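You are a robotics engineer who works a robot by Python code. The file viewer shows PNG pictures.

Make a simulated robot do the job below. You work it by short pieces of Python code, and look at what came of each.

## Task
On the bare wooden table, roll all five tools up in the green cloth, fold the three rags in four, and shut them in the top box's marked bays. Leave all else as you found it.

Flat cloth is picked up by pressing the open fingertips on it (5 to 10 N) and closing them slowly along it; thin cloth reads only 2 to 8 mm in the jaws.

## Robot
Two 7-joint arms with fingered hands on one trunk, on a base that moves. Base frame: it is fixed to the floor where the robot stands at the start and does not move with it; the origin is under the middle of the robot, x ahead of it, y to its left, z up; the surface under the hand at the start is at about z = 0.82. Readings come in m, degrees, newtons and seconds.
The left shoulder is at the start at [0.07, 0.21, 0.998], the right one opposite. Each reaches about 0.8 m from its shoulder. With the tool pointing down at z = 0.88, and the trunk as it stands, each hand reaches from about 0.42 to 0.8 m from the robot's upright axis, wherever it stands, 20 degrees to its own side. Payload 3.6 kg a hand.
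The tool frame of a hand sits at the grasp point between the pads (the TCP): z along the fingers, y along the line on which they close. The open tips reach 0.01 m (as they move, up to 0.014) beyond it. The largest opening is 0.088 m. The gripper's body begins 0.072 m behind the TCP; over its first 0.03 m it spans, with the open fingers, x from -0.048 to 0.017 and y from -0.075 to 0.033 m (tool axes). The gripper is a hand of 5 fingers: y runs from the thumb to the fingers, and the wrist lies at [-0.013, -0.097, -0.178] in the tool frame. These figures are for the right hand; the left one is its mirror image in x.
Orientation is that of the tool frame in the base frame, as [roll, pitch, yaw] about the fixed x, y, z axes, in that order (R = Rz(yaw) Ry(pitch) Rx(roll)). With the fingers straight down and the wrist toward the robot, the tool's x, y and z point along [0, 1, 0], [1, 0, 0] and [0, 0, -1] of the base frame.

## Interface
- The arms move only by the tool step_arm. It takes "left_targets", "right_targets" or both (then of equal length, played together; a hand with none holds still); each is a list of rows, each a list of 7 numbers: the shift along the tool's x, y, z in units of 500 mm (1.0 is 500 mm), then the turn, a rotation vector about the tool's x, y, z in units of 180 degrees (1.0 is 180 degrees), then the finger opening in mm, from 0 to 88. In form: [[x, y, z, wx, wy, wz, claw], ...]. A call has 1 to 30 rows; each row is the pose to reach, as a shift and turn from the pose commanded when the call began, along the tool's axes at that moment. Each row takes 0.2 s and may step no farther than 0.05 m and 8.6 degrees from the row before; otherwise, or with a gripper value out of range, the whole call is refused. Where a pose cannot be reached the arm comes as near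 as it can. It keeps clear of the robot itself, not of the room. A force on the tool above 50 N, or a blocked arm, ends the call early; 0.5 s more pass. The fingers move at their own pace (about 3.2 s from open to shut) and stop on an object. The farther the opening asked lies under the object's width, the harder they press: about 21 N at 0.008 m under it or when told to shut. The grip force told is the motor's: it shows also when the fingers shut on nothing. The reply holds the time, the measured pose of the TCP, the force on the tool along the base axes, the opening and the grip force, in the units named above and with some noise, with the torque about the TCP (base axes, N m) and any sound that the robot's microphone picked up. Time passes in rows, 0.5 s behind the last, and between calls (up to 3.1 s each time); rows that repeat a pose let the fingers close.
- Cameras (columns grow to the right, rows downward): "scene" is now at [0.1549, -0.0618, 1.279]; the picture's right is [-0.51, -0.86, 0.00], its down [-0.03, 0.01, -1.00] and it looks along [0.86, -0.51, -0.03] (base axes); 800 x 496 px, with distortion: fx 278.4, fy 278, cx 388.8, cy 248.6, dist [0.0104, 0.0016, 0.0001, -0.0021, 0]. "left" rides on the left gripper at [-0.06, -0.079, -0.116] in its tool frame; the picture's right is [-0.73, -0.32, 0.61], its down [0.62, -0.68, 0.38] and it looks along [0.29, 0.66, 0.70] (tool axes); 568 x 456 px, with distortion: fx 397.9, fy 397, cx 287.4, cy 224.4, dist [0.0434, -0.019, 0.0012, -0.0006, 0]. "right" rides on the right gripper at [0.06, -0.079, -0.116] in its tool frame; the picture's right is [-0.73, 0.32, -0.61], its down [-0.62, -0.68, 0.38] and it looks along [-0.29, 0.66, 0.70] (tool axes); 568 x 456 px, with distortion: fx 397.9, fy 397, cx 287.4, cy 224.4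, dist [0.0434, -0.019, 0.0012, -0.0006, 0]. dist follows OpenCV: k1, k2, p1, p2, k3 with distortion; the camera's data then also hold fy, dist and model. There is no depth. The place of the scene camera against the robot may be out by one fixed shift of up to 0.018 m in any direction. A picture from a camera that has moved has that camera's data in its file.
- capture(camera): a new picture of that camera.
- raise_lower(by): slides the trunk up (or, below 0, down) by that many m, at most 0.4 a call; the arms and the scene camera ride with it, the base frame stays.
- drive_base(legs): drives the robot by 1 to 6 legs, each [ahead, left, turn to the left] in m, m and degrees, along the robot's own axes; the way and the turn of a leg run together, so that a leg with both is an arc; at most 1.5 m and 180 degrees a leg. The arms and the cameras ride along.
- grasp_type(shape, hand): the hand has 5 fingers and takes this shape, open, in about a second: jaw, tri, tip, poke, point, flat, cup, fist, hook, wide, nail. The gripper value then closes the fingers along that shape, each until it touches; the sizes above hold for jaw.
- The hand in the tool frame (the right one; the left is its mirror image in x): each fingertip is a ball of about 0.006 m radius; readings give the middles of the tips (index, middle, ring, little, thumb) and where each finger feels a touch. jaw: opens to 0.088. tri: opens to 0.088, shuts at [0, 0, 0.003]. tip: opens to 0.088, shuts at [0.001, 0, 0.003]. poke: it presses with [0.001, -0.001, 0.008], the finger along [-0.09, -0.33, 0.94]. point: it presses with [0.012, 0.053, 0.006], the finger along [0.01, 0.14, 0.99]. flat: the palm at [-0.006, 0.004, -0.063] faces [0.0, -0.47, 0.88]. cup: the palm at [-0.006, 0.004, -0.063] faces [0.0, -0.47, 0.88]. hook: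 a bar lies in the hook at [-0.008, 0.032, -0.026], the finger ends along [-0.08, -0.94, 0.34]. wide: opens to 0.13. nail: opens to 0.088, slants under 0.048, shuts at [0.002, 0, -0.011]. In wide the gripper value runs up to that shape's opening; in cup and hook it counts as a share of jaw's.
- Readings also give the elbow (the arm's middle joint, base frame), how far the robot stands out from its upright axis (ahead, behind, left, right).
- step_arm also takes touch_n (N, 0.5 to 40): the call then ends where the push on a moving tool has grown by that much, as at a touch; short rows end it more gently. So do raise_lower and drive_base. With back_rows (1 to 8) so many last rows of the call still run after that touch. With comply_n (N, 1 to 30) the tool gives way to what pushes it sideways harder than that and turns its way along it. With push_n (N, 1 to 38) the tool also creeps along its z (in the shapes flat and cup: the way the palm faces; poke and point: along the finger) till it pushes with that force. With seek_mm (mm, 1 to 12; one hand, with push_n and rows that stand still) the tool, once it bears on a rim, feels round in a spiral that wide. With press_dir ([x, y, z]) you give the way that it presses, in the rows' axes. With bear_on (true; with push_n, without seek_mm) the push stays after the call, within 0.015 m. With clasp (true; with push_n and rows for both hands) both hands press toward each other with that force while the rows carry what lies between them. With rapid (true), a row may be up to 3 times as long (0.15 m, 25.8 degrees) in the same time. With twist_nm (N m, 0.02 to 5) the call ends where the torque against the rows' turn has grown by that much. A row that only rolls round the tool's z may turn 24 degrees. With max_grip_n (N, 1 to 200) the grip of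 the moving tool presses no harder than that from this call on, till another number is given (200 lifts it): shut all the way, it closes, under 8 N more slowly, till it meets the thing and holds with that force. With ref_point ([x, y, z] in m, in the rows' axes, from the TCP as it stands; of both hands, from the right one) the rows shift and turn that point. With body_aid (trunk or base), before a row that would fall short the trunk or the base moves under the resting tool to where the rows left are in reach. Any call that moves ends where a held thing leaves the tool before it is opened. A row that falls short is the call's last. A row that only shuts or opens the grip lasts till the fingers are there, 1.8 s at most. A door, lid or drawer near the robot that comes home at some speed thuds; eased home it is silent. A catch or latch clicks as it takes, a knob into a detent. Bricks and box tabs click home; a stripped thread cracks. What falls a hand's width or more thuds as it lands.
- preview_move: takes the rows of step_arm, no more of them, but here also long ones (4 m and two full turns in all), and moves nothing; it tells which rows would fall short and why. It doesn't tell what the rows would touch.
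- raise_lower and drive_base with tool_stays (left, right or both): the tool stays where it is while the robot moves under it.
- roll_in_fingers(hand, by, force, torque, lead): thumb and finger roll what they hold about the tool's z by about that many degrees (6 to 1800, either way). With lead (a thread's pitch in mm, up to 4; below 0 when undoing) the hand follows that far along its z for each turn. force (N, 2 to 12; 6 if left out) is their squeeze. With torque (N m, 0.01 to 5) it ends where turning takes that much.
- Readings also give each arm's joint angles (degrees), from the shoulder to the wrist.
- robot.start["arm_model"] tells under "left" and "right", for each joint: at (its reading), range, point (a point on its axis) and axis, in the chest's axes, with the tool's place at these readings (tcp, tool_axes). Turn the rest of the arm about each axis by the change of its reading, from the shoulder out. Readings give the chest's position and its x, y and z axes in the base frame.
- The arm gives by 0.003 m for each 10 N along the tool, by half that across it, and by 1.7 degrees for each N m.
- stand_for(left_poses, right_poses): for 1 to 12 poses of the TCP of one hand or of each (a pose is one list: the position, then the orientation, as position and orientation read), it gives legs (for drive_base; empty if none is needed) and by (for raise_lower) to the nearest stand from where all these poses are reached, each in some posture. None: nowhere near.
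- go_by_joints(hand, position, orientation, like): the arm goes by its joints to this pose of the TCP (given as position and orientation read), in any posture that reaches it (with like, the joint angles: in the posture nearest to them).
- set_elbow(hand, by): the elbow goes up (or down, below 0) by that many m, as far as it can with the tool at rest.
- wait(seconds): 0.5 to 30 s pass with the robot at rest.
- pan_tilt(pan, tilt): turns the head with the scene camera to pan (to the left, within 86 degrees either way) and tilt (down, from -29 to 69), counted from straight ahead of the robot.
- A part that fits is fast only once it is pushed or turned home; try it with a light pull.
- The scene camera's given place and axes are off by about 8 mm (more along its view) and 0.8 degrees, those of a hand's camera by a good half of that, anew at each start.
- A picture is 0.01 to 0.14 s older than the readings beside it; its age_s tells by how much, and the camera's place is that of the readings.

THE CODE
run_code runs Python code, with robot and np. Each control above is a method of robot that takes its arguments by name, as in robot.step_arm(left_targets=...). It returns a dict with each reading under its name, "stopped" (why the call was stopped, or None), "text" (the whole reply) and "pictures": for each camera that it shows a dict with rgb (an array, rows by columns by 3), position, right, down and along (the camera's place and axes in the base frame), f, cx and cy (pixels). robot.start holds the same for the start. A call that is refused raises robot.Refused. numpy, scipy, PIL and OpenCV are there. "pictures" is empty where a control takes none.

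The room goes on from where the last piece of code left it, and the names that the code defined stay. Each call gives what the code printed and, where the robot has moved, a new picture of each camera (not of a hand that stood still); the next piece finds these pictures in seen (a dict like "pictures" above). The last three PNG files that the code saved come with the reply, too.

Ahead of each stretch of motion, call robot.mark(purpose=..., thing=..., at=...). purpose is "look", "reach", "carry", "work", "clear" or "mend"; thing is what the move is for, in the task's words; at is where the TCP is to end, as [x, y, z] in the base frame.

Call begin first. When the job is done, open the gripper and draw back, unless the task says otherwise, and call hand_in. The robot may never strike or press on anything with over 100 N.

Request:
begin()

```text
The code runs in /workdir/runs/start0.
t: 0.0
left_position: [0.5364, 0.171, 1.2103]
left_orientation: [-179.8, 0.1, 89.8]
left_ft_force: [0.0, 0.0, 0.0]
left_wrist_torque: [0.0, 0.0, 0.0]
left_width: 0.0877
left_grasp_force: 0.1
left_shape: jaw
left_fingertips: [[-0.0059, 0.0487, 0.0015], [0.0095, 0.0501, 0.0025], [0.0226, 0.05, 0.0009], [0.0356, 0.0479, -0.0162], [-0.0003, -0.0505, 0.0013]]
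left_joint angles: [159.2, 19.6, -137.1, 64.4, 133.6, -76.5, 26.3]
left_elbow: [0.195, 0.294, 1.267]
right_position: [0.4708, -0.2743, 1.2272]
right_orientation: [180.0, -0.3, 89.7]
right_ft_force: [0.0, 0.0, 0.0]
right_wrist_torque: [0.0, 0.0, 0.0]
right_width: 0.0877
right_grasp_force: 0.0
right_shape: jaw
right_fingertips: [[0.0046, 0.0488, 0.0017], [-0.0082, 0.0496, 0.003], [-0.0236, 0.0498, 0.0002], [-0.0356, 0.0477, -0.0163], [-0.0006, -0.05, 0.0008]]
right_joint angles: [-8.1, 146.6, 37.2, 74.1, 131.6, -80.9, 20.2]
right_elbow: [0.131, -0.365, 1.258]
trunk travel left (down, up): [-0.534, 0.406]
robot x, y, heading: [-0.0027, -0.0017, 0.3]
stands out: [0.6, 0.27, 0.37, 0.44]
chest position: [0.0021, -0.0004, 0.9979]
chest axes: [[1.0, 0.0, -0.0021], [0.0, 1.0, 0.0004], [0.0021, -0.0004, 1.0]]
head pan, tilt: [-30.9, 1.6]
at 0 s; pictures: scene, right, left
```

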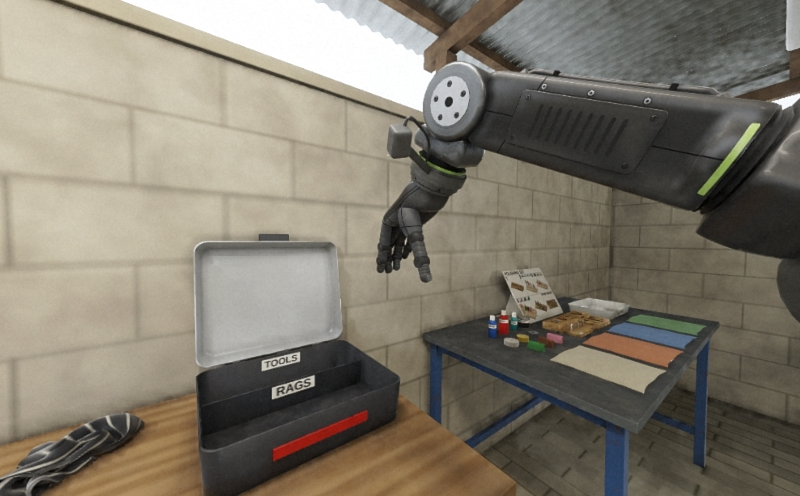

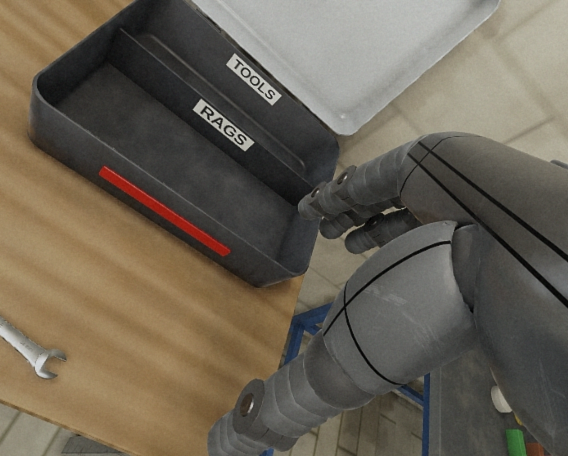

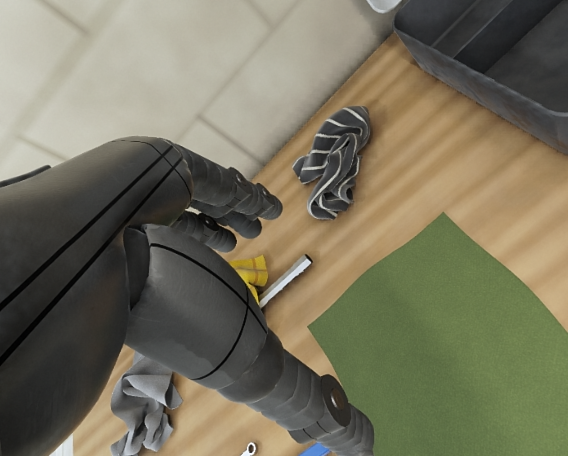

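```python
from PIL import Image
import cv2, json
print(robot.start.keys())
print(robot.start['arm_model'])
robot.mark(purpose="look", thing="table", at=[0.5364,0.171,1.2103])
r=robot.pan_tilt(pan=5,tilt=45)
print(r['text'])
print(r.keys())
```

```text
dict_keys(['stopped', 'text', 't', 'left_position', 'left_orientation', 'left_ft_force', 'left_wrist_torque', 'left_width', 'left_grasp_force', 'left_shape', 'left_fingertips', 'left_joint angles', 'left_elbow', 'right_position', 'right_orientation', 'right_ft_force', 'right_wrist_torque', 'right_width', 'right_grasp_force', 'right_shape', 'right_fingertips', 'right_joint angles', 'right_elbow', 'trunk travel left (down, up)', 'robot x, y, heading', 'stands out', 'chest position', 'chest axes', 'head pan, tilt', 'pictures', 'arm_model'])
{'left': {'at': [159.21, 19.55, -137.06, 64.36, 133.59, -76.55, 26.3], 'range': [[-66.0, 170.0], [-23.0, 147.0], [-147.0, 147.0], [2.0, 144.0], [-164.0, 164.0], [-81.0, 81.0], [-172.0, 172.0]], 'point': [[0.0679, 0.1428, 0.0002], [0.0679, 0.2107, 0.0002], [0.0985, 0.2415, 0.0813], [0.1922, 0.2948, 0.2693], [0.269, 0.2712, 0.3248], [0.4341, 0.1853, 0.3923], [0.4673, 0.1851, 0.3485]], 'axis': [[0.0, -1.0, 0.0004], [-0.9356, 0.0001, 0.353], [-0.3326, -0.335, -0.8816], [0.5509, 0.6896, -0.47], [-0.834, 0.4338, -0.341], [-0.3572, -0.8954, -0.2657], [-0.6031, 0.0039, 0.7976]], 'slides': [False, False, False, False, False, False, False], 'tcp': [0.5313, 0.172, 0.2147], 'tool_axes': [[0.0042, 1.0, -0.0017], [1.0, -0.0042, 0.0016], [0.0016, -0.0017, -1.0]]}, 'right': {'at': [-8.13, 146.58, 37.18, 74.11, 131.6, -80.87, 20.23], 'range': [[-66.0, 170.0], [-23.0, 147.0], [-147.0, 147.0], [2.0, 144.0], [-164.0, 164.0], [-81.0, 81.0], [-172.0, 172.0]], 'point': [[0.0679, -0.1419, 0.0003], [0.0679, -0.2099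, 0.0004], [0.0786, -0.2605, 0.0765], [0.1279, -0.3641, 0.2604], [0.2023, -0.3523, 0.3224], [0.3677, -0.2861, 0.4089], [0.401, -0.2861, 0.3651]], 'axis': [[0.0, -1.0, 0.0004], [-0.9903, 0.0001, 0.1393], [0.1163, -0.5504, 0.8267], [-0.5373, 0.6652, 0.5185], [0.8352, 0.3345, 0.4365], [0.2693, -0.9408, 0.2056], [0.6059, -0.0004, -0.7955]], 'slides': [False, False, False, False, False, False, False], 'tcp': [0.4656, -0.2733, 0.2316], 'tool_axes': [[0.0061, 1.0, 0.0041], [1.0, -0.0061, 0.0051], [0.0051, 0.0041, -1.0]]}}
t: 1.5
left_position: [0.5364, 0.1715, 1.2104]
left_orientation: [-179.8, 0.0, 89.8]
left_ft_force: [-0.1, -0.2, -0.3]
left_wrist_torque: [0.03, -0.04, 0.0]
left_width: 0.0877
left_grasp_force: 0.1
left_shape: jaw
left_fingertips: [[-0.0059, 0.0487, 0.0015], [0.0095, 0.0501, 0.0025], [0.0226, 0.05, 0.0009], [0.0356, 0.0479, -0.0162], [-0.0003, -0.0505, 0.0013]]
left_joint angles: [159.2, 19.6, -137.0, 64.3, 133.6, -76.6, 26.2]
left_elbow: [0.195, 0.294, 1.267]
right_position: [0.4712, -0.2743, 1.2275]
right_orientation: [180.0, -0.3, 89.7]
right_ft_force: [-0.1, 0.0, 0.0]
right_wrist_torque: [-0.01, -0.01, 0.01]
right_width: 0.0877
right_grasp_force: 0.0
right_shape: jaw
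right_fingertips: [[0.0046, 0.0488, 0.0017], [-0.0082, 0.0496, 0.003], [-0.0236, 0.0498, 0.0002], [-0.0356, 0.0477, -0.0163], [-0.0006, -0.05, 0.0008]]
right_joint angles: [-8.3, 146.7, 37.2, 73.8, 131.7, -81.0, 20.1]
right_elbow: [0.131, -0.364, 1.258]
trunk travel left (down, up): [-0.534, 0.406]
robot x, y, heading: [-0.0027, -0.0017, 0.3]
stands out: [0.6, 0.27, 0.37, 0.44]
chest position: [0.0021, -0.0004, 0.9979]
chest axes: [[1.0, 0.0, -0.0021], [0.0, 1.0, 0.0004], [0.0021, -0.0004, 1.0]]
head pan, tilt: [4.9, 44.9]
dict_keys(['stopped', 'text', 't', 'left_position', 'left_orientation', 'left_ft_force', 'left_wrist_torque', 'left_width', 'left_grasp_force', 'left_shape', 'left_fingertips', 'left_joint angles', 'left_elbow', 'right_position', 'right_orientation', 'right_ft_force', 'right_wrist_torque', 'right_width', 'right_grasp_force', 'right_shape', 'right_fingertips', 'right_joint angles', 'right_elbow', 'trunk travel left (down, up)', 'robot x, y, heading', 'stands out', 'chest position', 'chest axes', 'head pan, tilt', 'pictures'])
at 2 s; pictures: scene
```

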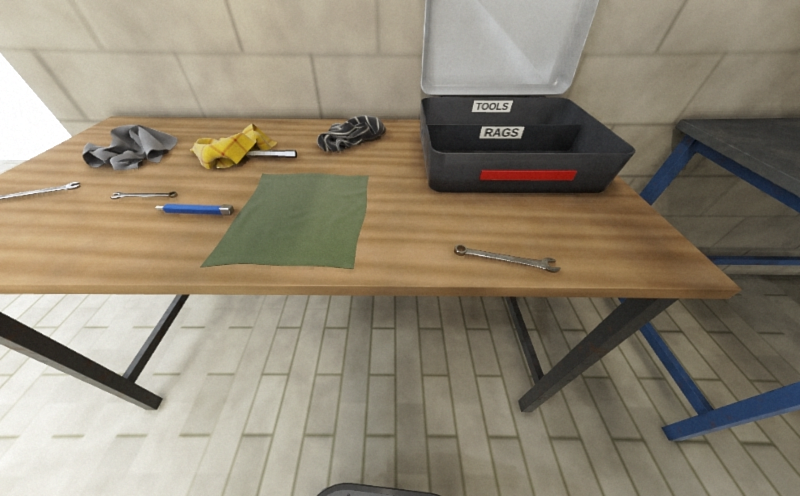

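```python
from scipy.spatial.transform import Rotation as Rot
import os
print(seen.keys()); 
for k,v in seen.items(): print(k,{a:b for a,b in v.items() if a!='rgb'})
def camK(p):
    return np.array([[p['f'],0,p['cx']],[0,p.get('fy',p['f']),p['cy']],[0,0,1]])
def camR(p): return np.array([p['right'],p['down'],p['along']]).T
def ray(p,uv):
    uv=np.array(uv,float).reshape(-1,1,2)
    n=cv2.undistortPoints(uv,camK(p),np.array(p.get('dist',[0]*5),float)).reshape(-1,2)
    d=np.c_[n,np.ones(len(n))]@camR(p).T
    return d/np.linalg.norm(d,axis=1,keepdims=True)
def hit(p,uv,z):
    d=ray(p,uv); o=np.array(p['position'])
    t=(z-o[2])/d[:,2]
    r=o+d*t[:,None]
    return r
def proj(p,P):
    P=np.array(P,float).reshape(-1,3)
    c=(P-np.array(p['position']))@camR(p)
    uv,_=cv2.projectPoints(c,np.zeros(3),np.zeros(3),camK(p),np.array(p.get('dist',[0]*5),float))
    return uv.reshape(-1,2)
def tri(obs):
    A=np.zeros((3,3));b=np.zeros(3)
    for p,uv in obs:
        d=ray(p,uv)[0];o=np.array(p['position']);M=np.eye(3)-np.outer(d,d);A+=M;b+=M@o
    X=np.linalg.solve(A,b)
    return X,[np.round(proj(p,X)[0]-np.array(uv),1).tolist() for p,uv in obs]
def crop(p,box,s=4,name='c.png'):
    im=Image.fromarray(p['rgb']).crop(box); im=im.resize((im.width*s,im.height*s),Image.LANCZOS); im.save(name)
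def ortho(p,z,xr,yr,res=0.001,name='o.png',grid=0.05):
    xs=np.arange(xr[1],xr[0],-res); ys=np.arange(yr[1],yr[0],-res)
    X,Y=np.meshgrid(xs,ys,indexing='ij')
    P=np.c_[X.ravel(),Y.ravel(),np.full(X.size,z)]
    c=(P-np.array(p['position']))@camR(p)
    x=c[:,0]/c[:,2];y=c[:,1]/c[:,2]; k1,k2,p1,p2,k3=p.get('dist',[0]*5)
    r2=x*x+y*y; rad=1+k1*r2+k2*r2*r2+k3*r2**3
    xd=x*rad+2*p1*x*y+p2*(r2+2*x*x); yd=y*rad+p1*(r2+2*y*y)+2*p2*x*y
    K=camK(p); u=K[0,0]*xd+K[0,2]; v=K[1,1]*yd+K[1,2]
    bad=(c[:,2]<0.01)|(r2>4); u[bad]=-10;v[bad]=-10
    im=cv2.remap(p['rgb'],u.reshape(X.shape).astype('f4'),v.reshape(X.shape).astype('f4'),cv2.INTER_CUBIC)
    raw=im.copy()
    if grid:
        ov=im.copy()
        for gx in np.arange(np.ceil(xr[0]/grid)*grid,xr[1],grid):
            r=int(round((xr[1]-gx)/res)); cv2.line(ov,(0,r),(im.shape[1],r),(0,255,255),1)
        for gy in np.arange(np.ceil(yr[0]/grid)*grid,yr[1],grid):
            r=int(round((yr[1]-gy)/res)); cv2.line(ov,(r,0),(r,im.shape[0]),(0,255,255),1)
        im=cv2.addWeighted(ov,0.3,im,0.7,0)
        for gx in np.arange(np.ceil(xr[0]/grid)*grid,xr[1],grid):
            r=int(round((xr[1]-gx)/res)); cv2.putText(im,'%.2f'%gx,(2,r-2),0,0.4,(255,255,255),1)
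        for gy in np.arange(np.ceil(yr[0]/grid)*grid,yr[1],grid):
            r=int(round((yr[1]-gy)/res)); cv2.putText(im,'%.2f'%gy,(r+1,12),0,0.35,(255,255,255),1)
    if name: Image.fromarray(im).save(name)
    return raw
S0=seen['scene']; L0=robot.start['pictures']['left']; R0=robot.start['pictures']['right']; SS=robot.start['pictures']['scene']
crop(S0,(0,90,400,290),4,'a.png'); crop(S0,(400,0,800,300),3,'b.png')
ortho(S0,0.82,(0.25,1.0),(-0.7,1.0),0.0012,'o.png')
```

```text
dict_keys(['scene', 'right', 'left'])
scene {'position': array([0.1537, 0.0083, 1.1914]), 'right': array([ 8.610e-02, -9.963e-01, -6.000e-04]), 'down': array([-0.7051, -0.0605, -0.7065]), 'along': array([ 0.7039,  0.0612, -0.7077]), 'f': 278.4, 'cx': 388.8, 'cy': 248.6, 'fy': 278.0, 'dist': array([ 0.0104,  0.0016,  0.0001, -0.0021,  0.    ]), 'model': 'radial', 'age_s': 0.036}
right {'position': array([ 0.3928, -0.2149,  1.3443]), 'right': array([ 0.3182, -0.731 ,  0.6036]), 'down': array([-0.6849, -0.6175, -0.3869]), 'along': array([ 0.6555, -0.2903, -0.6972]), 'f': 397.9, 'cx': 287.4, 'cy': 224.4, 'fy': 397.0, 'dist': array([ 0.0434, -0.019 ,  0.0012, -0.0006,  0.    ]), 'model': 'radial', 'age_s': 0.025}
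left {'position': array([0.4575, 0.1117, 1.3278]), 'right': array([-0.3277, -0.7252, -0.6056]), 'down': array([-0.6798,  0.6261, -0.3819]), 'along': array([ 0.6561,  0.2866, -0.6982]), 'f': 397.9, 'cx': 287.4, 'cy': 224.4, 'fy': 397.0, 'dist': array([ 0.0434, -0.019 ,  0.0012, -0.0006,  0.    ]), 'model': 'radial', 'age_s': 0.023}
at 2 s; pictures: a.png, b.png, o.png
```

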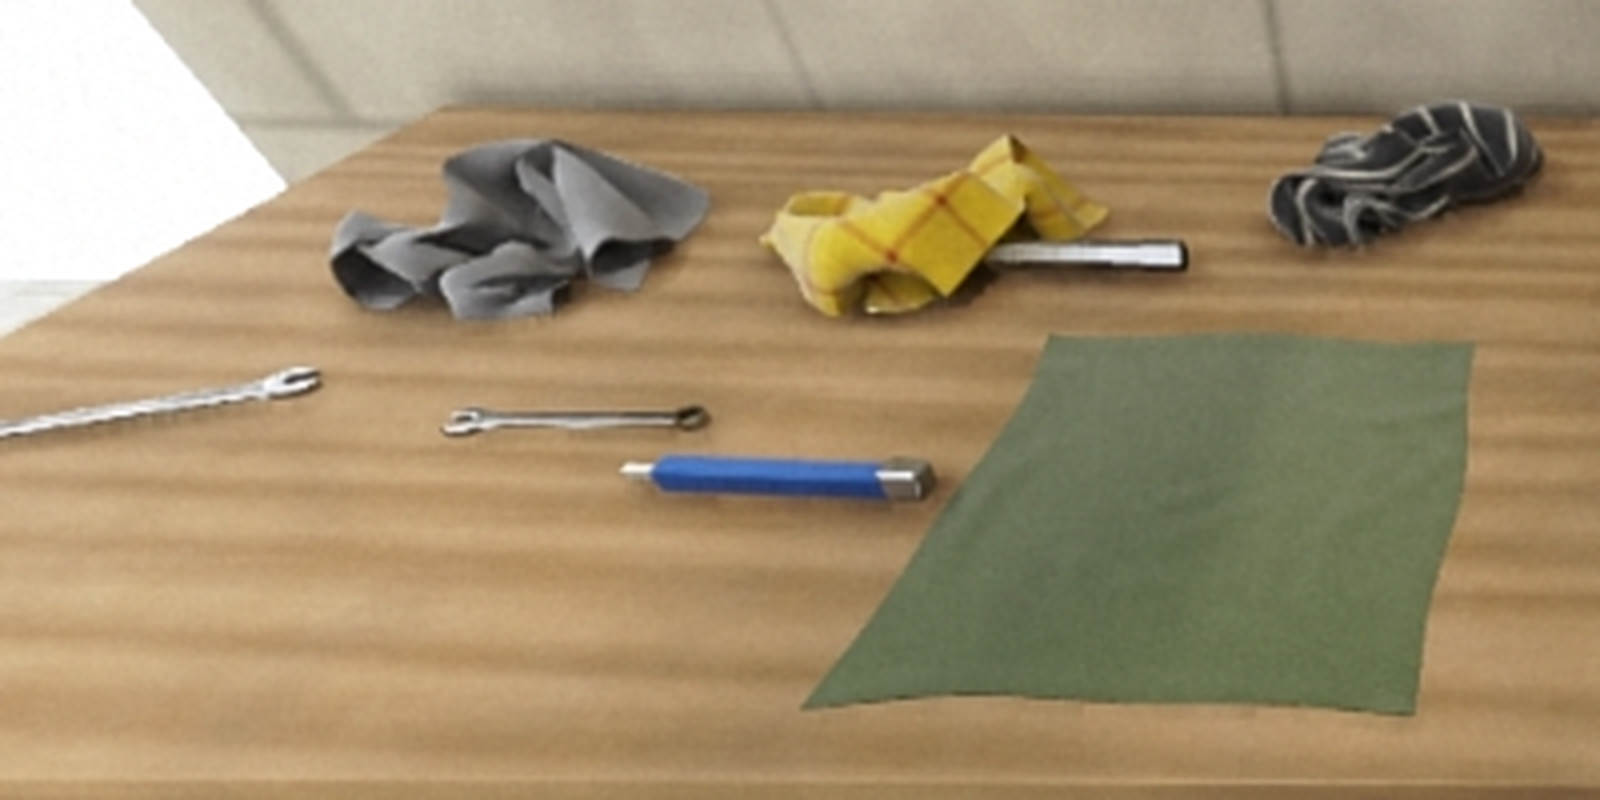

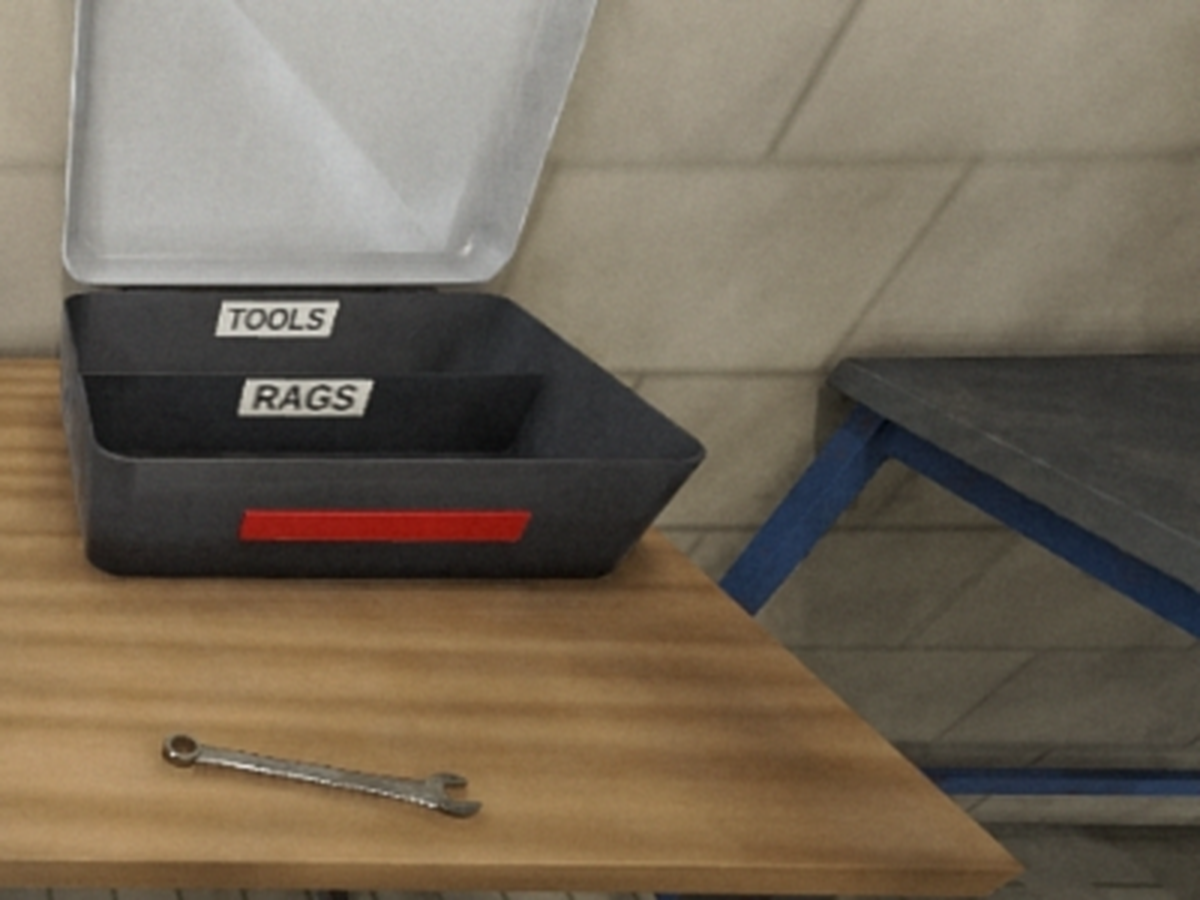

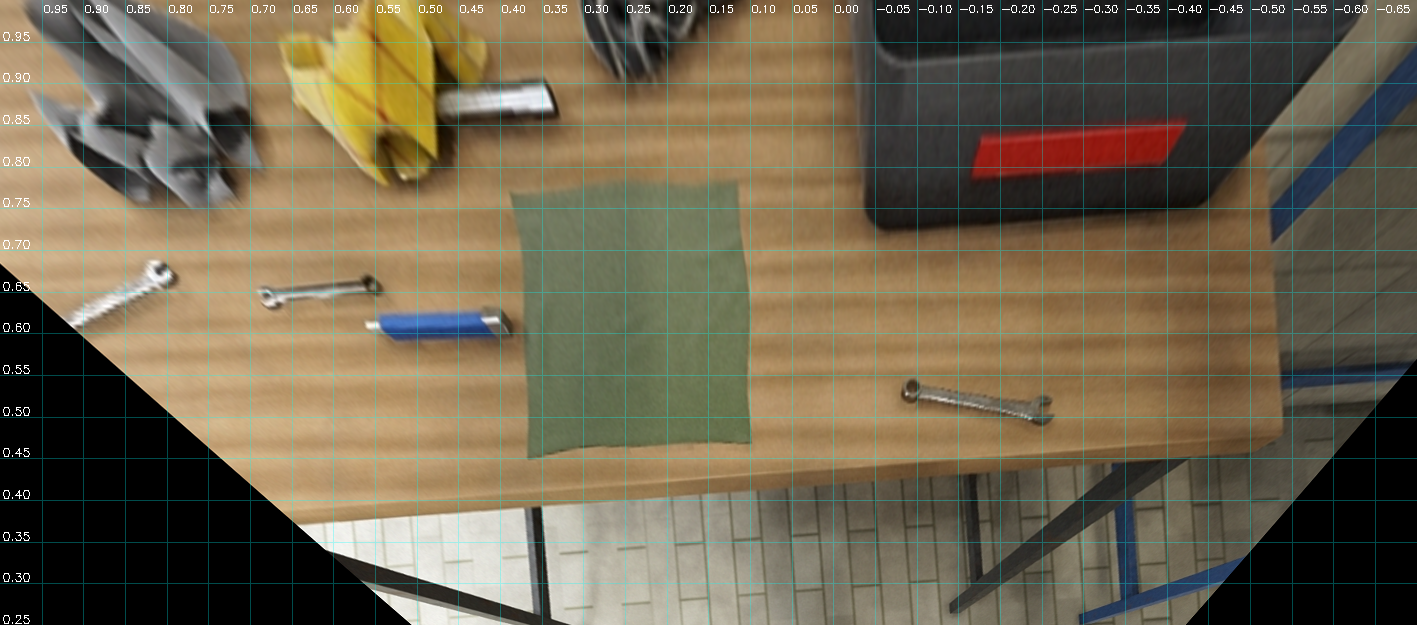

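```python
r=robot.pan_tilt(pan=45,tilt=35)
S1=robot.capture(camera='scene')['pictures']['scene']
ortho(S1,0.82,(0.25,1.15),(0.0,1.4),0.001,'o.png')
crop(S1,(200,120,600,370),4,'a.png')
ortho(L0,0.82,(0.4,1.2),(-0.2,1.0),0.001,'b.png')
```

```text
at 3 s; pictures: scene, o.png, a.png, b.png
```

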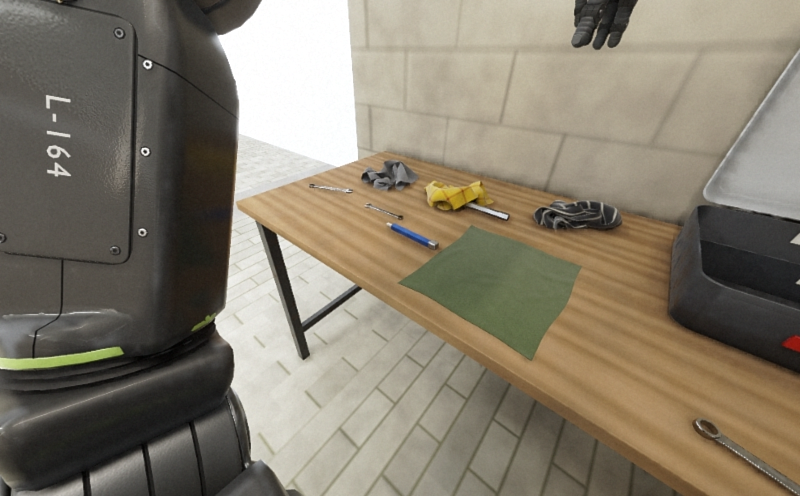

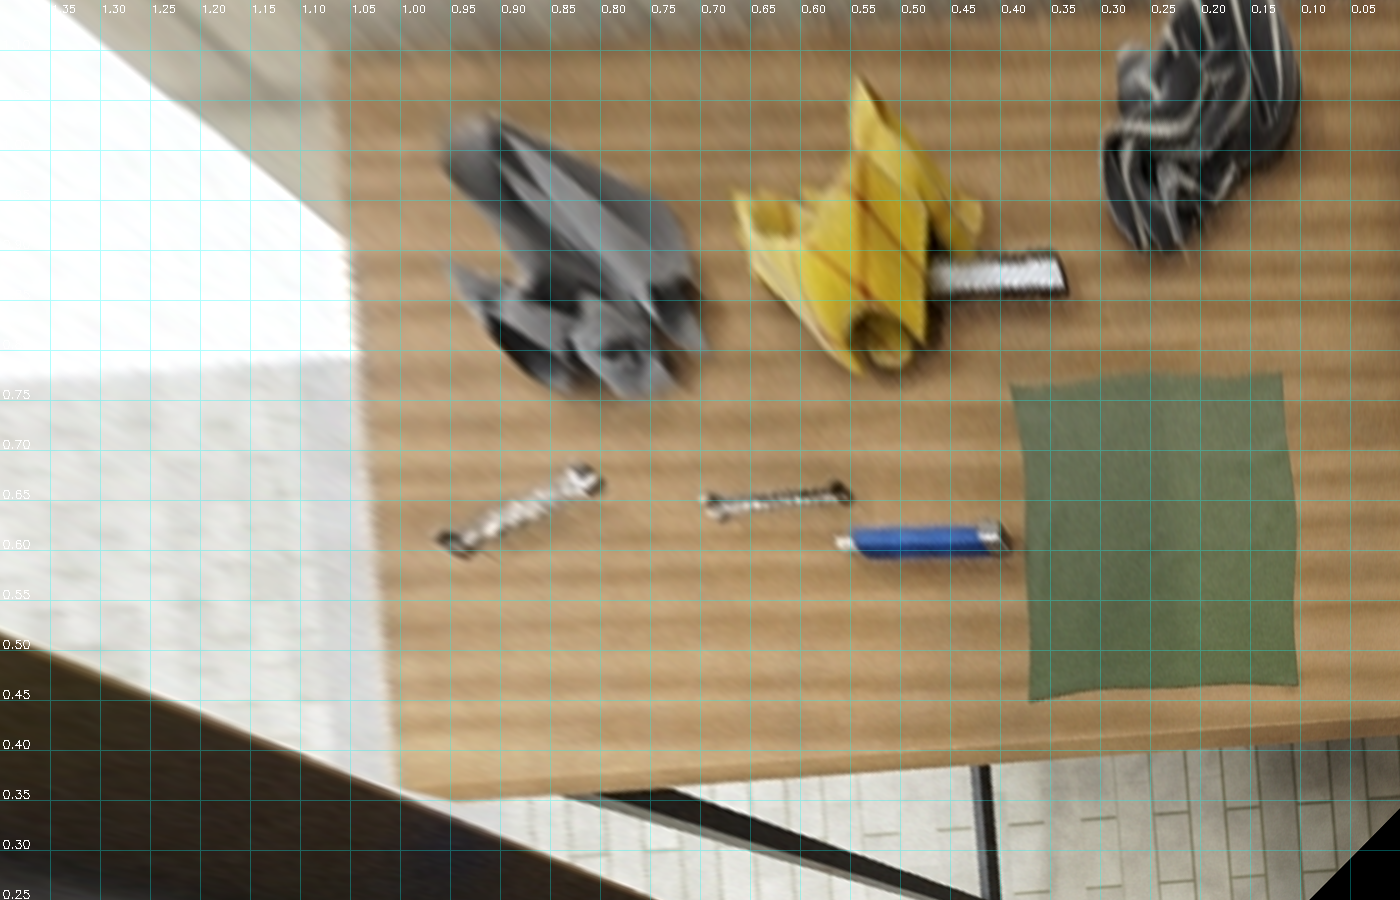

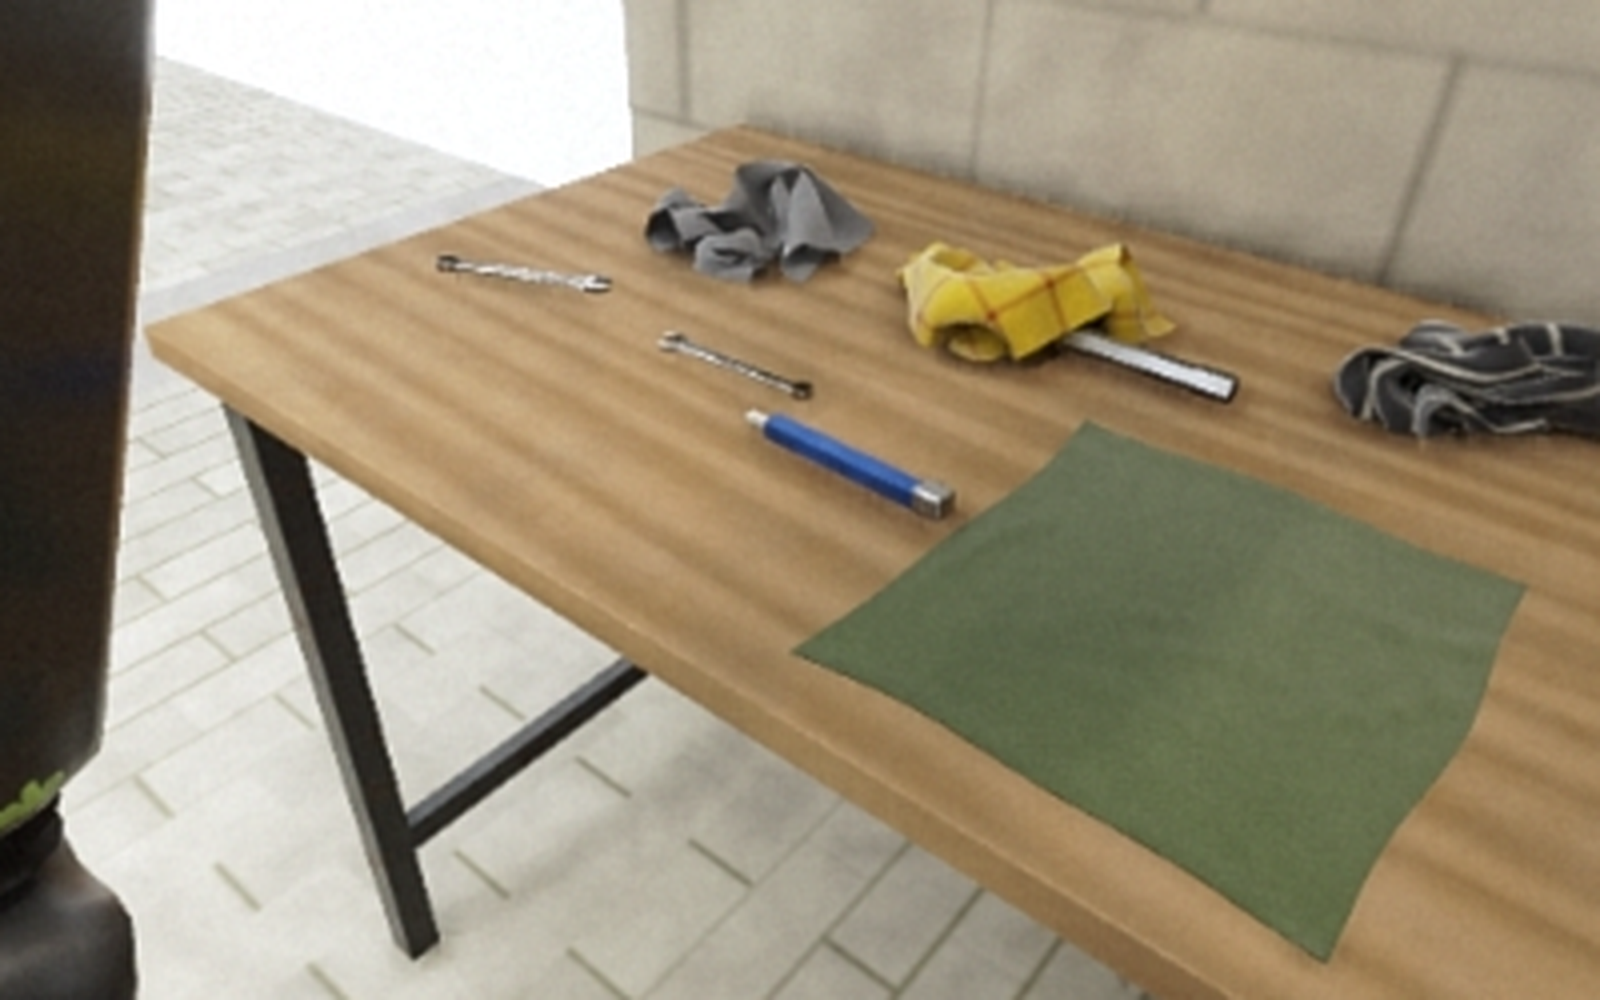

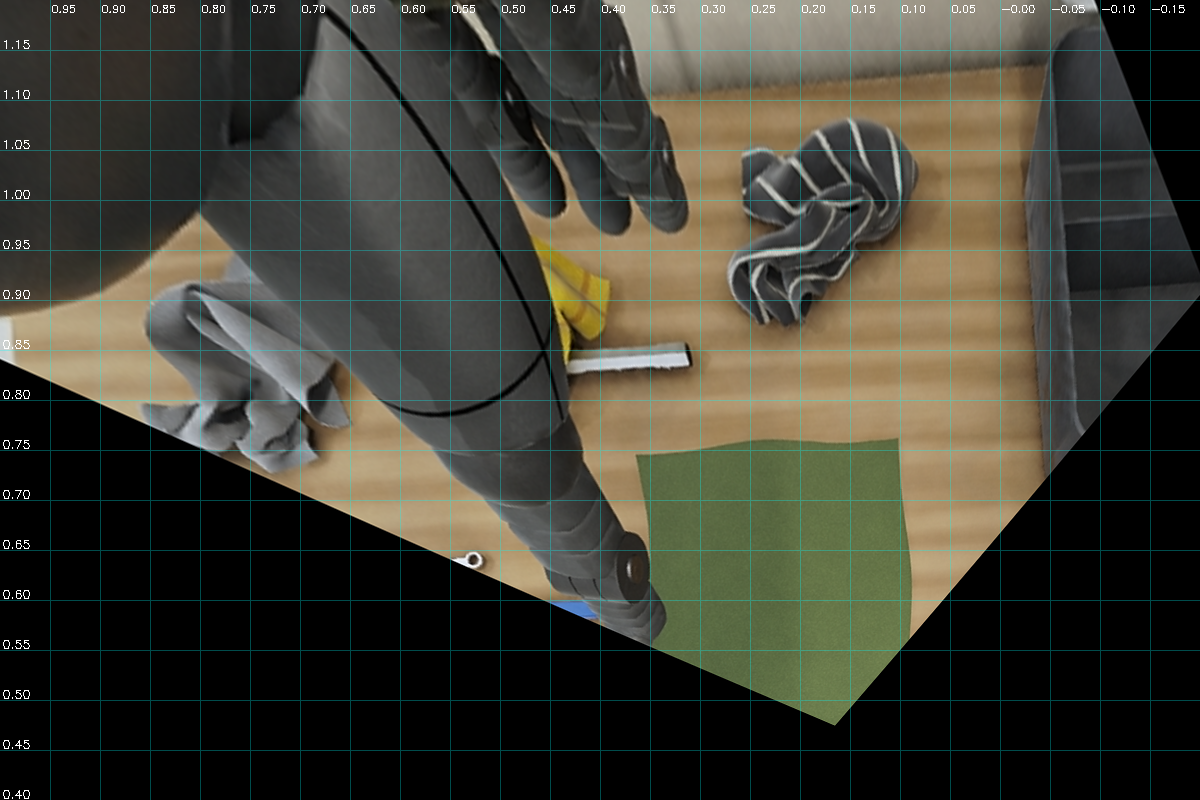

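```python
print(tri([(S0,(262.3,173.9)),(L0,(307,326))]))
print(tri([(S0,(368.7,176)),(L0,(443.5,212))]))
print(tri([(S0,(173,194.3)),(L0,(251,448))]))
print(tri([(S0,(560,267.5)),(R0,(57,376))]))
print('red strip')
print(tri([(S0,(482,170)),(R0,(104,166)),(SS,(274,448))]))
print(tri([(S0,(577,170.5)),(R0,(231,249)),(SS,(367,411))]))
crop(R0,(0,0,400,400),3,'a.png'); crop(SS,(170,220,430,496),4,'b.png'); crop(L0,(200,0,568,456),3,'c.png')
```

```text
(array([0.73173112, 0.3590039 , 0.84062898]), [[2.6, 0.0], [-2.3, 3.1]])
(array([0.74757683, 0.10547916, 0.83987423]), [[1.2, -0.3], [-1.4, 2.0]])
(array([0.63220037, 0.51762268, 0.83834077]), [[3.4, 0.3], [-2.8, 3.5]])
(array([ 0.48913909, -0.25850528,  0.83134474]), [[1.9, 1.1], [-0.6, -3.0]])
red strip
(array([ 0.69754076, -0.1439356 ,  0.89305513]), [[1.4, 0.8], [-1.6, -5.0], [1.4, 0.8]])
(array([ 0.71152207, -0.33922421,  0.89342881]), [[0.7, 0.6], [-0.5, -1.3], [0.2, -0.3]])
at 3 s; pictures: a.png, b.png, c.png
```

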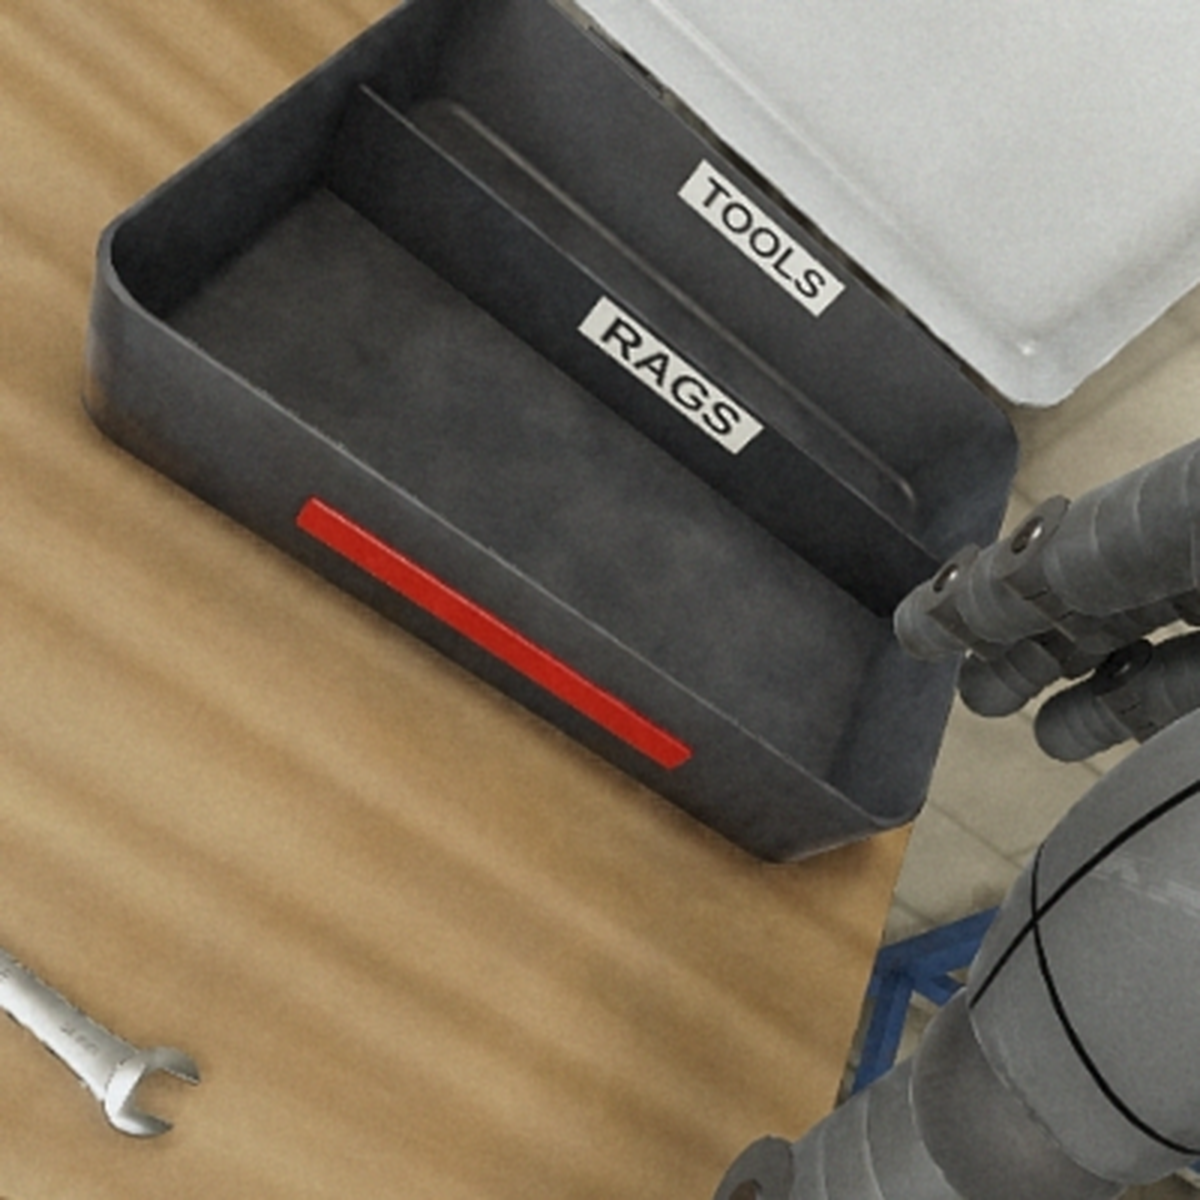

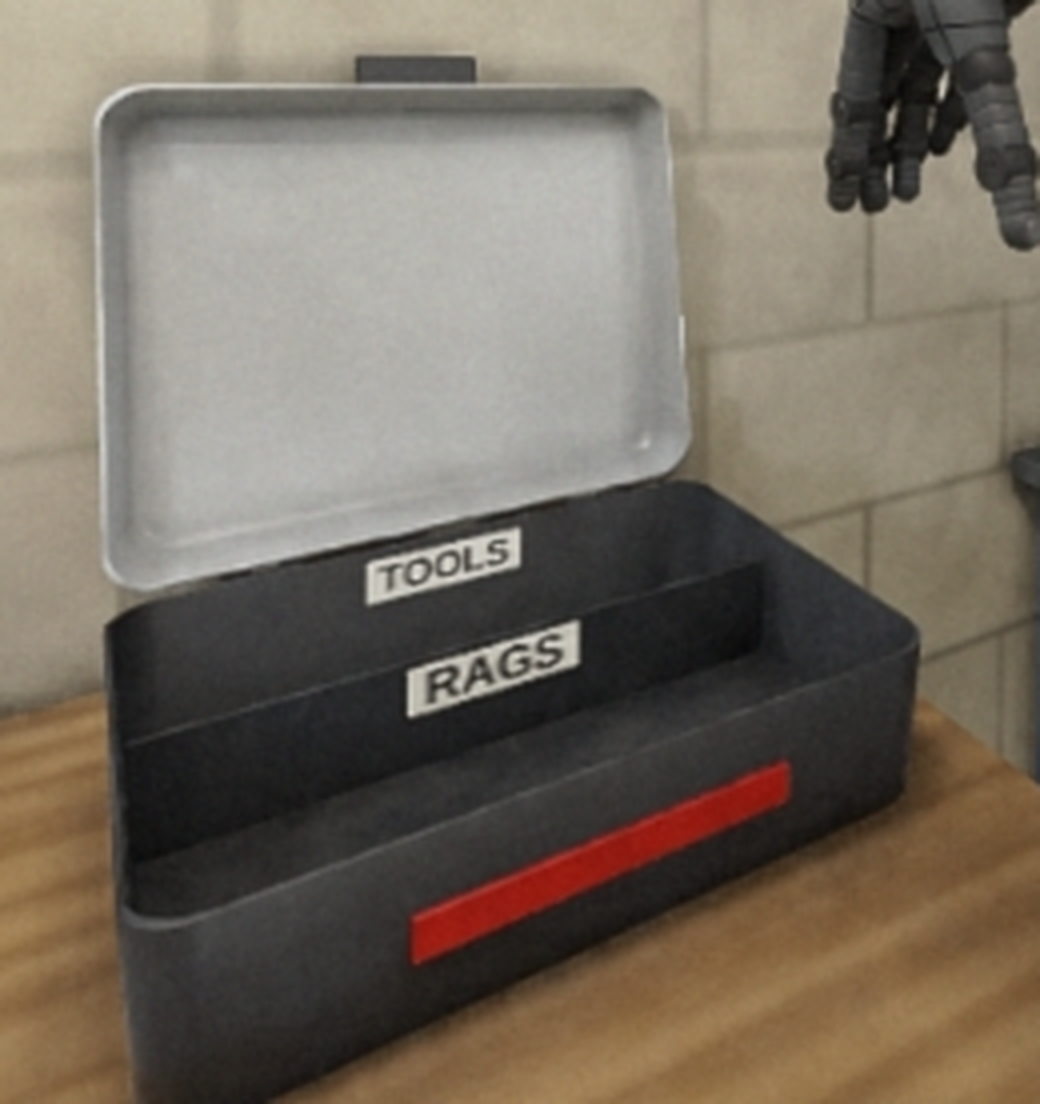

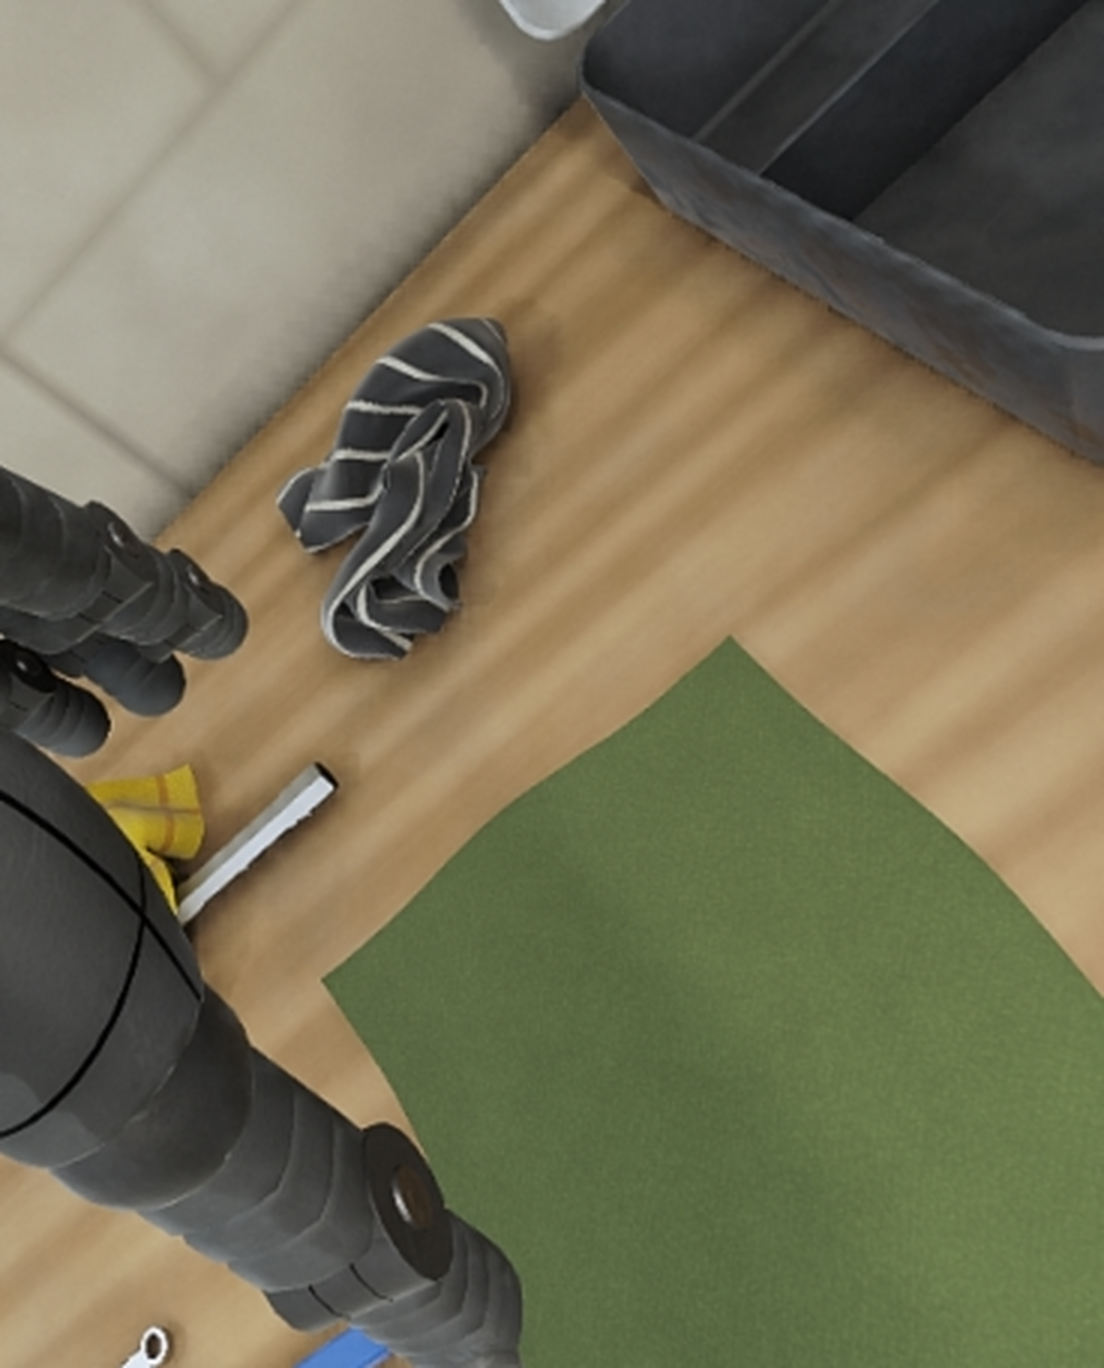

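```python
from scipy.optimize import least_squares
AM=robot.start['arm_model']
def fk(side,q,full=False):
    m=AM[side]; R=np.eye(3); t=np.zeros(3); pts=[]
    for i in range(7):
        a=np.array(m['axis'][i]);a=a/np.linalg.norm(a);p=np.array(m['point'][i])
        pts.append(R@p+t)
        Ri=Rot.from_rotvec(a*np.radians(q[i]-m['at'][i])).as_matrix()
        t=R@(p-Ri@p)+t; R=R@Ri
    P=R@np.array(m['tcp'])+t; A=R@np.array(m['tool_axes']).T
    return (P,A,pts) if full else (P,A)
def Rz(d): return Rot.from_euler('z',d,degrees=True).as_matrix()
def Ry(d): return Rot.from_euler('y',d,degrees=True).as_matrix()
def Rx(d): return Rot.from_euler('x',d,degrees=True).as_matrix()
DOWN=np.array([[0,1,0],[1,0,0],[0,0,-1.]]).T
def ori(yaw=0,tilt=0,side=0):
    # yaw: heading of tool y; tilt>0: fingers point ahead (wrist goes down); side>0: fingers point to the left
    return Rz(yaw)@Rx(side)@Ry(-tilt)@DOWN
def eul(R): return Rot.from_matrix(R).as_euler('xyz',degrees=True)
def ik(side,P,R,base,zc,q0=None,w=0.002):
    # base=(x,y,heading), zc chest height
    Rb=Rz(base[2]); Pl=Rb.T@(np.array(P)-np.array([base[0]+0.004,base[1],zc])); Rl=Rb.T@R
    lo,hi=np.array(AM[side]['range']).T
    if q0 is None: q0=np.array([40,35,-30,70,60,-40,0.])
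    q0=np.clip(q0,lo+1,hi-1)
    def f(q):
        p,a=fk(side,q)
        return np.r_[(p-Pl)*100,Rot.from_matrix(a.T@Rl).as_rotvec()*20,w*(q-q0)]
    s=least_squares(f,q0,bounds=(lo+0.5,hi-0.5))
    p,a,pts=fk(side,s.x,True)
    return s.x,np.linalg.norm(p-Pl),np.degrees(np.linalg.norm(Rot.from_matrix(a.T@Rl).as_rotvec())),Rb@pts[3]+np.array([base[0],base[1],zc])
for s in('left','right'):
    P,A,pts=fk(s,np.zeros(7),True); print(s,np.round(P,3),np.round(A,2).tolist(),np.round(pts,3).tolist())
np.set_printoptions(precision=3,suppress=True,linewidth=160)
for zc in(1.0,1.1,1.2,1.3):
    for x in(0.35,0.45,0.55,0.65,0.72):
        out=[]
        for s,y in(('left',0.08),):
            q,e,ea,el=ik(s,[x,y,0.825],ori(0),(0,0,0),zc)
            print(zc,x,np.round(q),round(e,3),round(ea,1),el)
```

```text
left [ 0.04   0.198 -0.798] [[0.0, 0.8, -0.6], [1.0, -0.0, -0.0], [-0.0, -0.6, -0.8]] [[0.068, 0.143, 0.0], [0.068, 0.211, 0.0], [0.068, 0.211, -0.092], [0.098, 0.211, -0.307], [0.069, 0.211, -0.4], [0.069, 0.21, -0.598], [0.069, 0.21, -0.653]]
right [ 0.04  -0.198 -0.798] [[0.0, 0.8, -0.6], [1.0, -0.0, -0.0], [-0.0, -0.6, -0.8]] [[0.068, -0.142, 0.0], [0.068, -0.21, 0.0], [0.068, -0.21, -0.092], [0.098, -0.21, -0.306], [0.069, -0.21, -0.4], [0.069, -0.21, -0.598], [0.069, -0.21, -0.653]]
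1.0 0.35 [ 119.   30. -114.  143.   67.  -80.  116.] 0.014 3.9 [0.318 0.342 1.124]
1.0 0.45 [ 105.   38. -105.  130.   58.  -80.   97.] 0.0 0.0 [0.32  0.378 1.06 ]
1.0 0.55 [ 89.  35. -89. 108.  54. -80.  76.] 0.0 0.0 [0.336 0.363 0.999]
1.0 0.65 [ 76.  23. -69.  80.  45. -80.  52.] 0.0 0.0 [0.356 0.304 0.943]
1.0 0.72 [ 73.   7. -48.  52.  31. -76.  31.] 0.0 0.0 [0.368 0.224 0.931]
1.1 0.35 [ 106.   23. -130.  143.   40.  -80.  132.] 0.004 0.8 [0.352 0.312 1.164]
1.1 0.45 [  86.   38. -106.  127.   39.  -80.   99.] 0.0 0.0 [0.327 0.376 1.074]
1.1 0.55 [ 66.  33. -78. 105.  35. -80.  71.] 0.0 0.0 [0.319 0.355 0.994]
1.1 0.65 [ 53.  14. -46.  77.  21. -79.  39.] 0.0 0.0 [0.321 0.263 0.933]
1.1 0.72 [ 65.   5. -48.  47.  26. -65.  32.] 0.0 0.0 [0.354 0.216 0.986]
1.2 0.35 [-19.  -2. -26. 133. -22. -80.  18.] 0.0 0.0 [-0.008  0.19   0.902]
1.2 0.45 [ 53.  37. -87. 117.  17. -80.  85.] 0.0 0.0 [0.277 0.373 1.043]
1.2 0.55 [ 29.  17. -43.  96.   7. -78.  44.] 0.0 0.0 [0.233 0.283 0.95 ]
1.2 0.65 [ 45.  10. -45.  66.  14. -65.  39.] 0.0 0.0 [0.299 0.245 0.999]
1.2 0.72 [ 63.  -2. -51.  24.  26. -46.  30.] 0.0 0.0 [0.348 0.175 1.077]
1.3 0.35 [-12.  17. -38. 116. -20. -68.  45.] 0.0 0.0 [0.027 0.283 1.004]
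1.3 0.45 [  6.  16. -39. 101.  -9. -68.  45.] 0.0 0.0 [0.122 0.277 1.004]
1.3 0.55 [ 23.  12. -41.  79.  -0. -61.  43.] 0.0 0.0 [0.208 0.256 1.029]
1.3 0.65 [ 44.   3. -46.  43.  10. -46.  39.] 0.0 0.0 [0.295 0.207 1.092]
1.3 0.72 [ 57.  -6. -53.  11.  22. -27.  33.] 0.029 4.0 [0.332 0.155 1.151]
at 3 s; pictures: none, as the robot has not moved
```

```python
from scipy.spatial.transform import Slerp
from scipy.interpolate import PchipInterpolator
TH=5.0
RT=Rz(TH)
def W(u,v,z): return RT@np.array([u,v,z])
def T(P): return np.array(P)@RT
def O(yaw=0,tilt=0,side=0): return RT@ori(yaw,tilt,side)
ST={}
def upd(r):
    for k,v in r.items():
        if k not in('pictures','text'): ST[k]=v
    return r
upd(robot.start)
def pose(s): return np.array(ST[s+'_position']),Rot.from_euler('xyz',ST[s+'_orientation'],degrees=True).as_matrix()
def ang(R):
    # yaw, tilt, side in table frame
    M=RT.T@R@DOWN.T
    a=Rot.from_matrix(M).as_euler('ZXY',degrees=True)
    return np.array([a[0],-a[2],a[1]])
def show(r=None,sides=('left','right')):
    if r is not None:
        if r.get('stopped'): print('STOPPED:',r['stopped'])
        known=set(r.keys())
        for l in r['text'].split('\n'):
            if l.split(':')[0] not in known: print('  >',l)
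    for s in sides:
        P,R=pose(s)
        print(s,'uvz',np.round(T(P),4),'ang',np.round(ang(R),1),'w',ST[s+'_width'],'g',ST[s+'_grasp_force'],'F',ST[s+'_ft_force'],'q',np.round(ST[s+'_joint angles']).astype(int).tolist())
    ex={k:v for k,v in (r or {}).items() if k not in robot.start and k!='pictures'}
    if ex: print(ex)
def base(): 
    b=ST['robot x, y, heading']; p=T([b[0],b[1],0]); return np.array([p[0],p[1],b[2]-TH])
def leg_to(u,v,h=0):
    b=ST['robot x, y, heading']; d=W(u,v,0)-np.array([b[0],b[1],0]); dh=TH+h-b[2]
    l=Rz(b[2]+dh/2).T@d
    return [float(l[0]),float(l[1]),float(dh)]
robot.mark(purpose="reach", thing="tools", at=W(0.70,0.36,1.43).tolist())
r=upd(robot.raise_lower(by=0.23)); 
r=upd(robot.drive_base(legs=[leg_to(0.16,0.19)])); show(r); print(base(),ST['chest position'],ST['stands out'])
r=upd(robot.pan_tilt(pan=0,tilt=52))
```

```text
left uvz [0.701 0.359 1.44 ] ang [-0.3 -0.2 -0. ] w 0.0877 g 0.0 F [0.4, -0.2, -0.1] q [159, 19, -137, 64, 134, -77, 26]
right uvz [ 0.635 -0.086  1.457] ang [-0.4 -0.   0.3] w 0.0877 g 0.1 F [0.5, 0.1, 0.0] q [-8, 147, 37, 74, 132, -81, 20]
[0.161 0.189 0.1  ] [0.1497, 0.2022, 1.2277] [0.6, 0.27, 0.37, 0.44]
at 11 s; pictures: scene, right, left
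```

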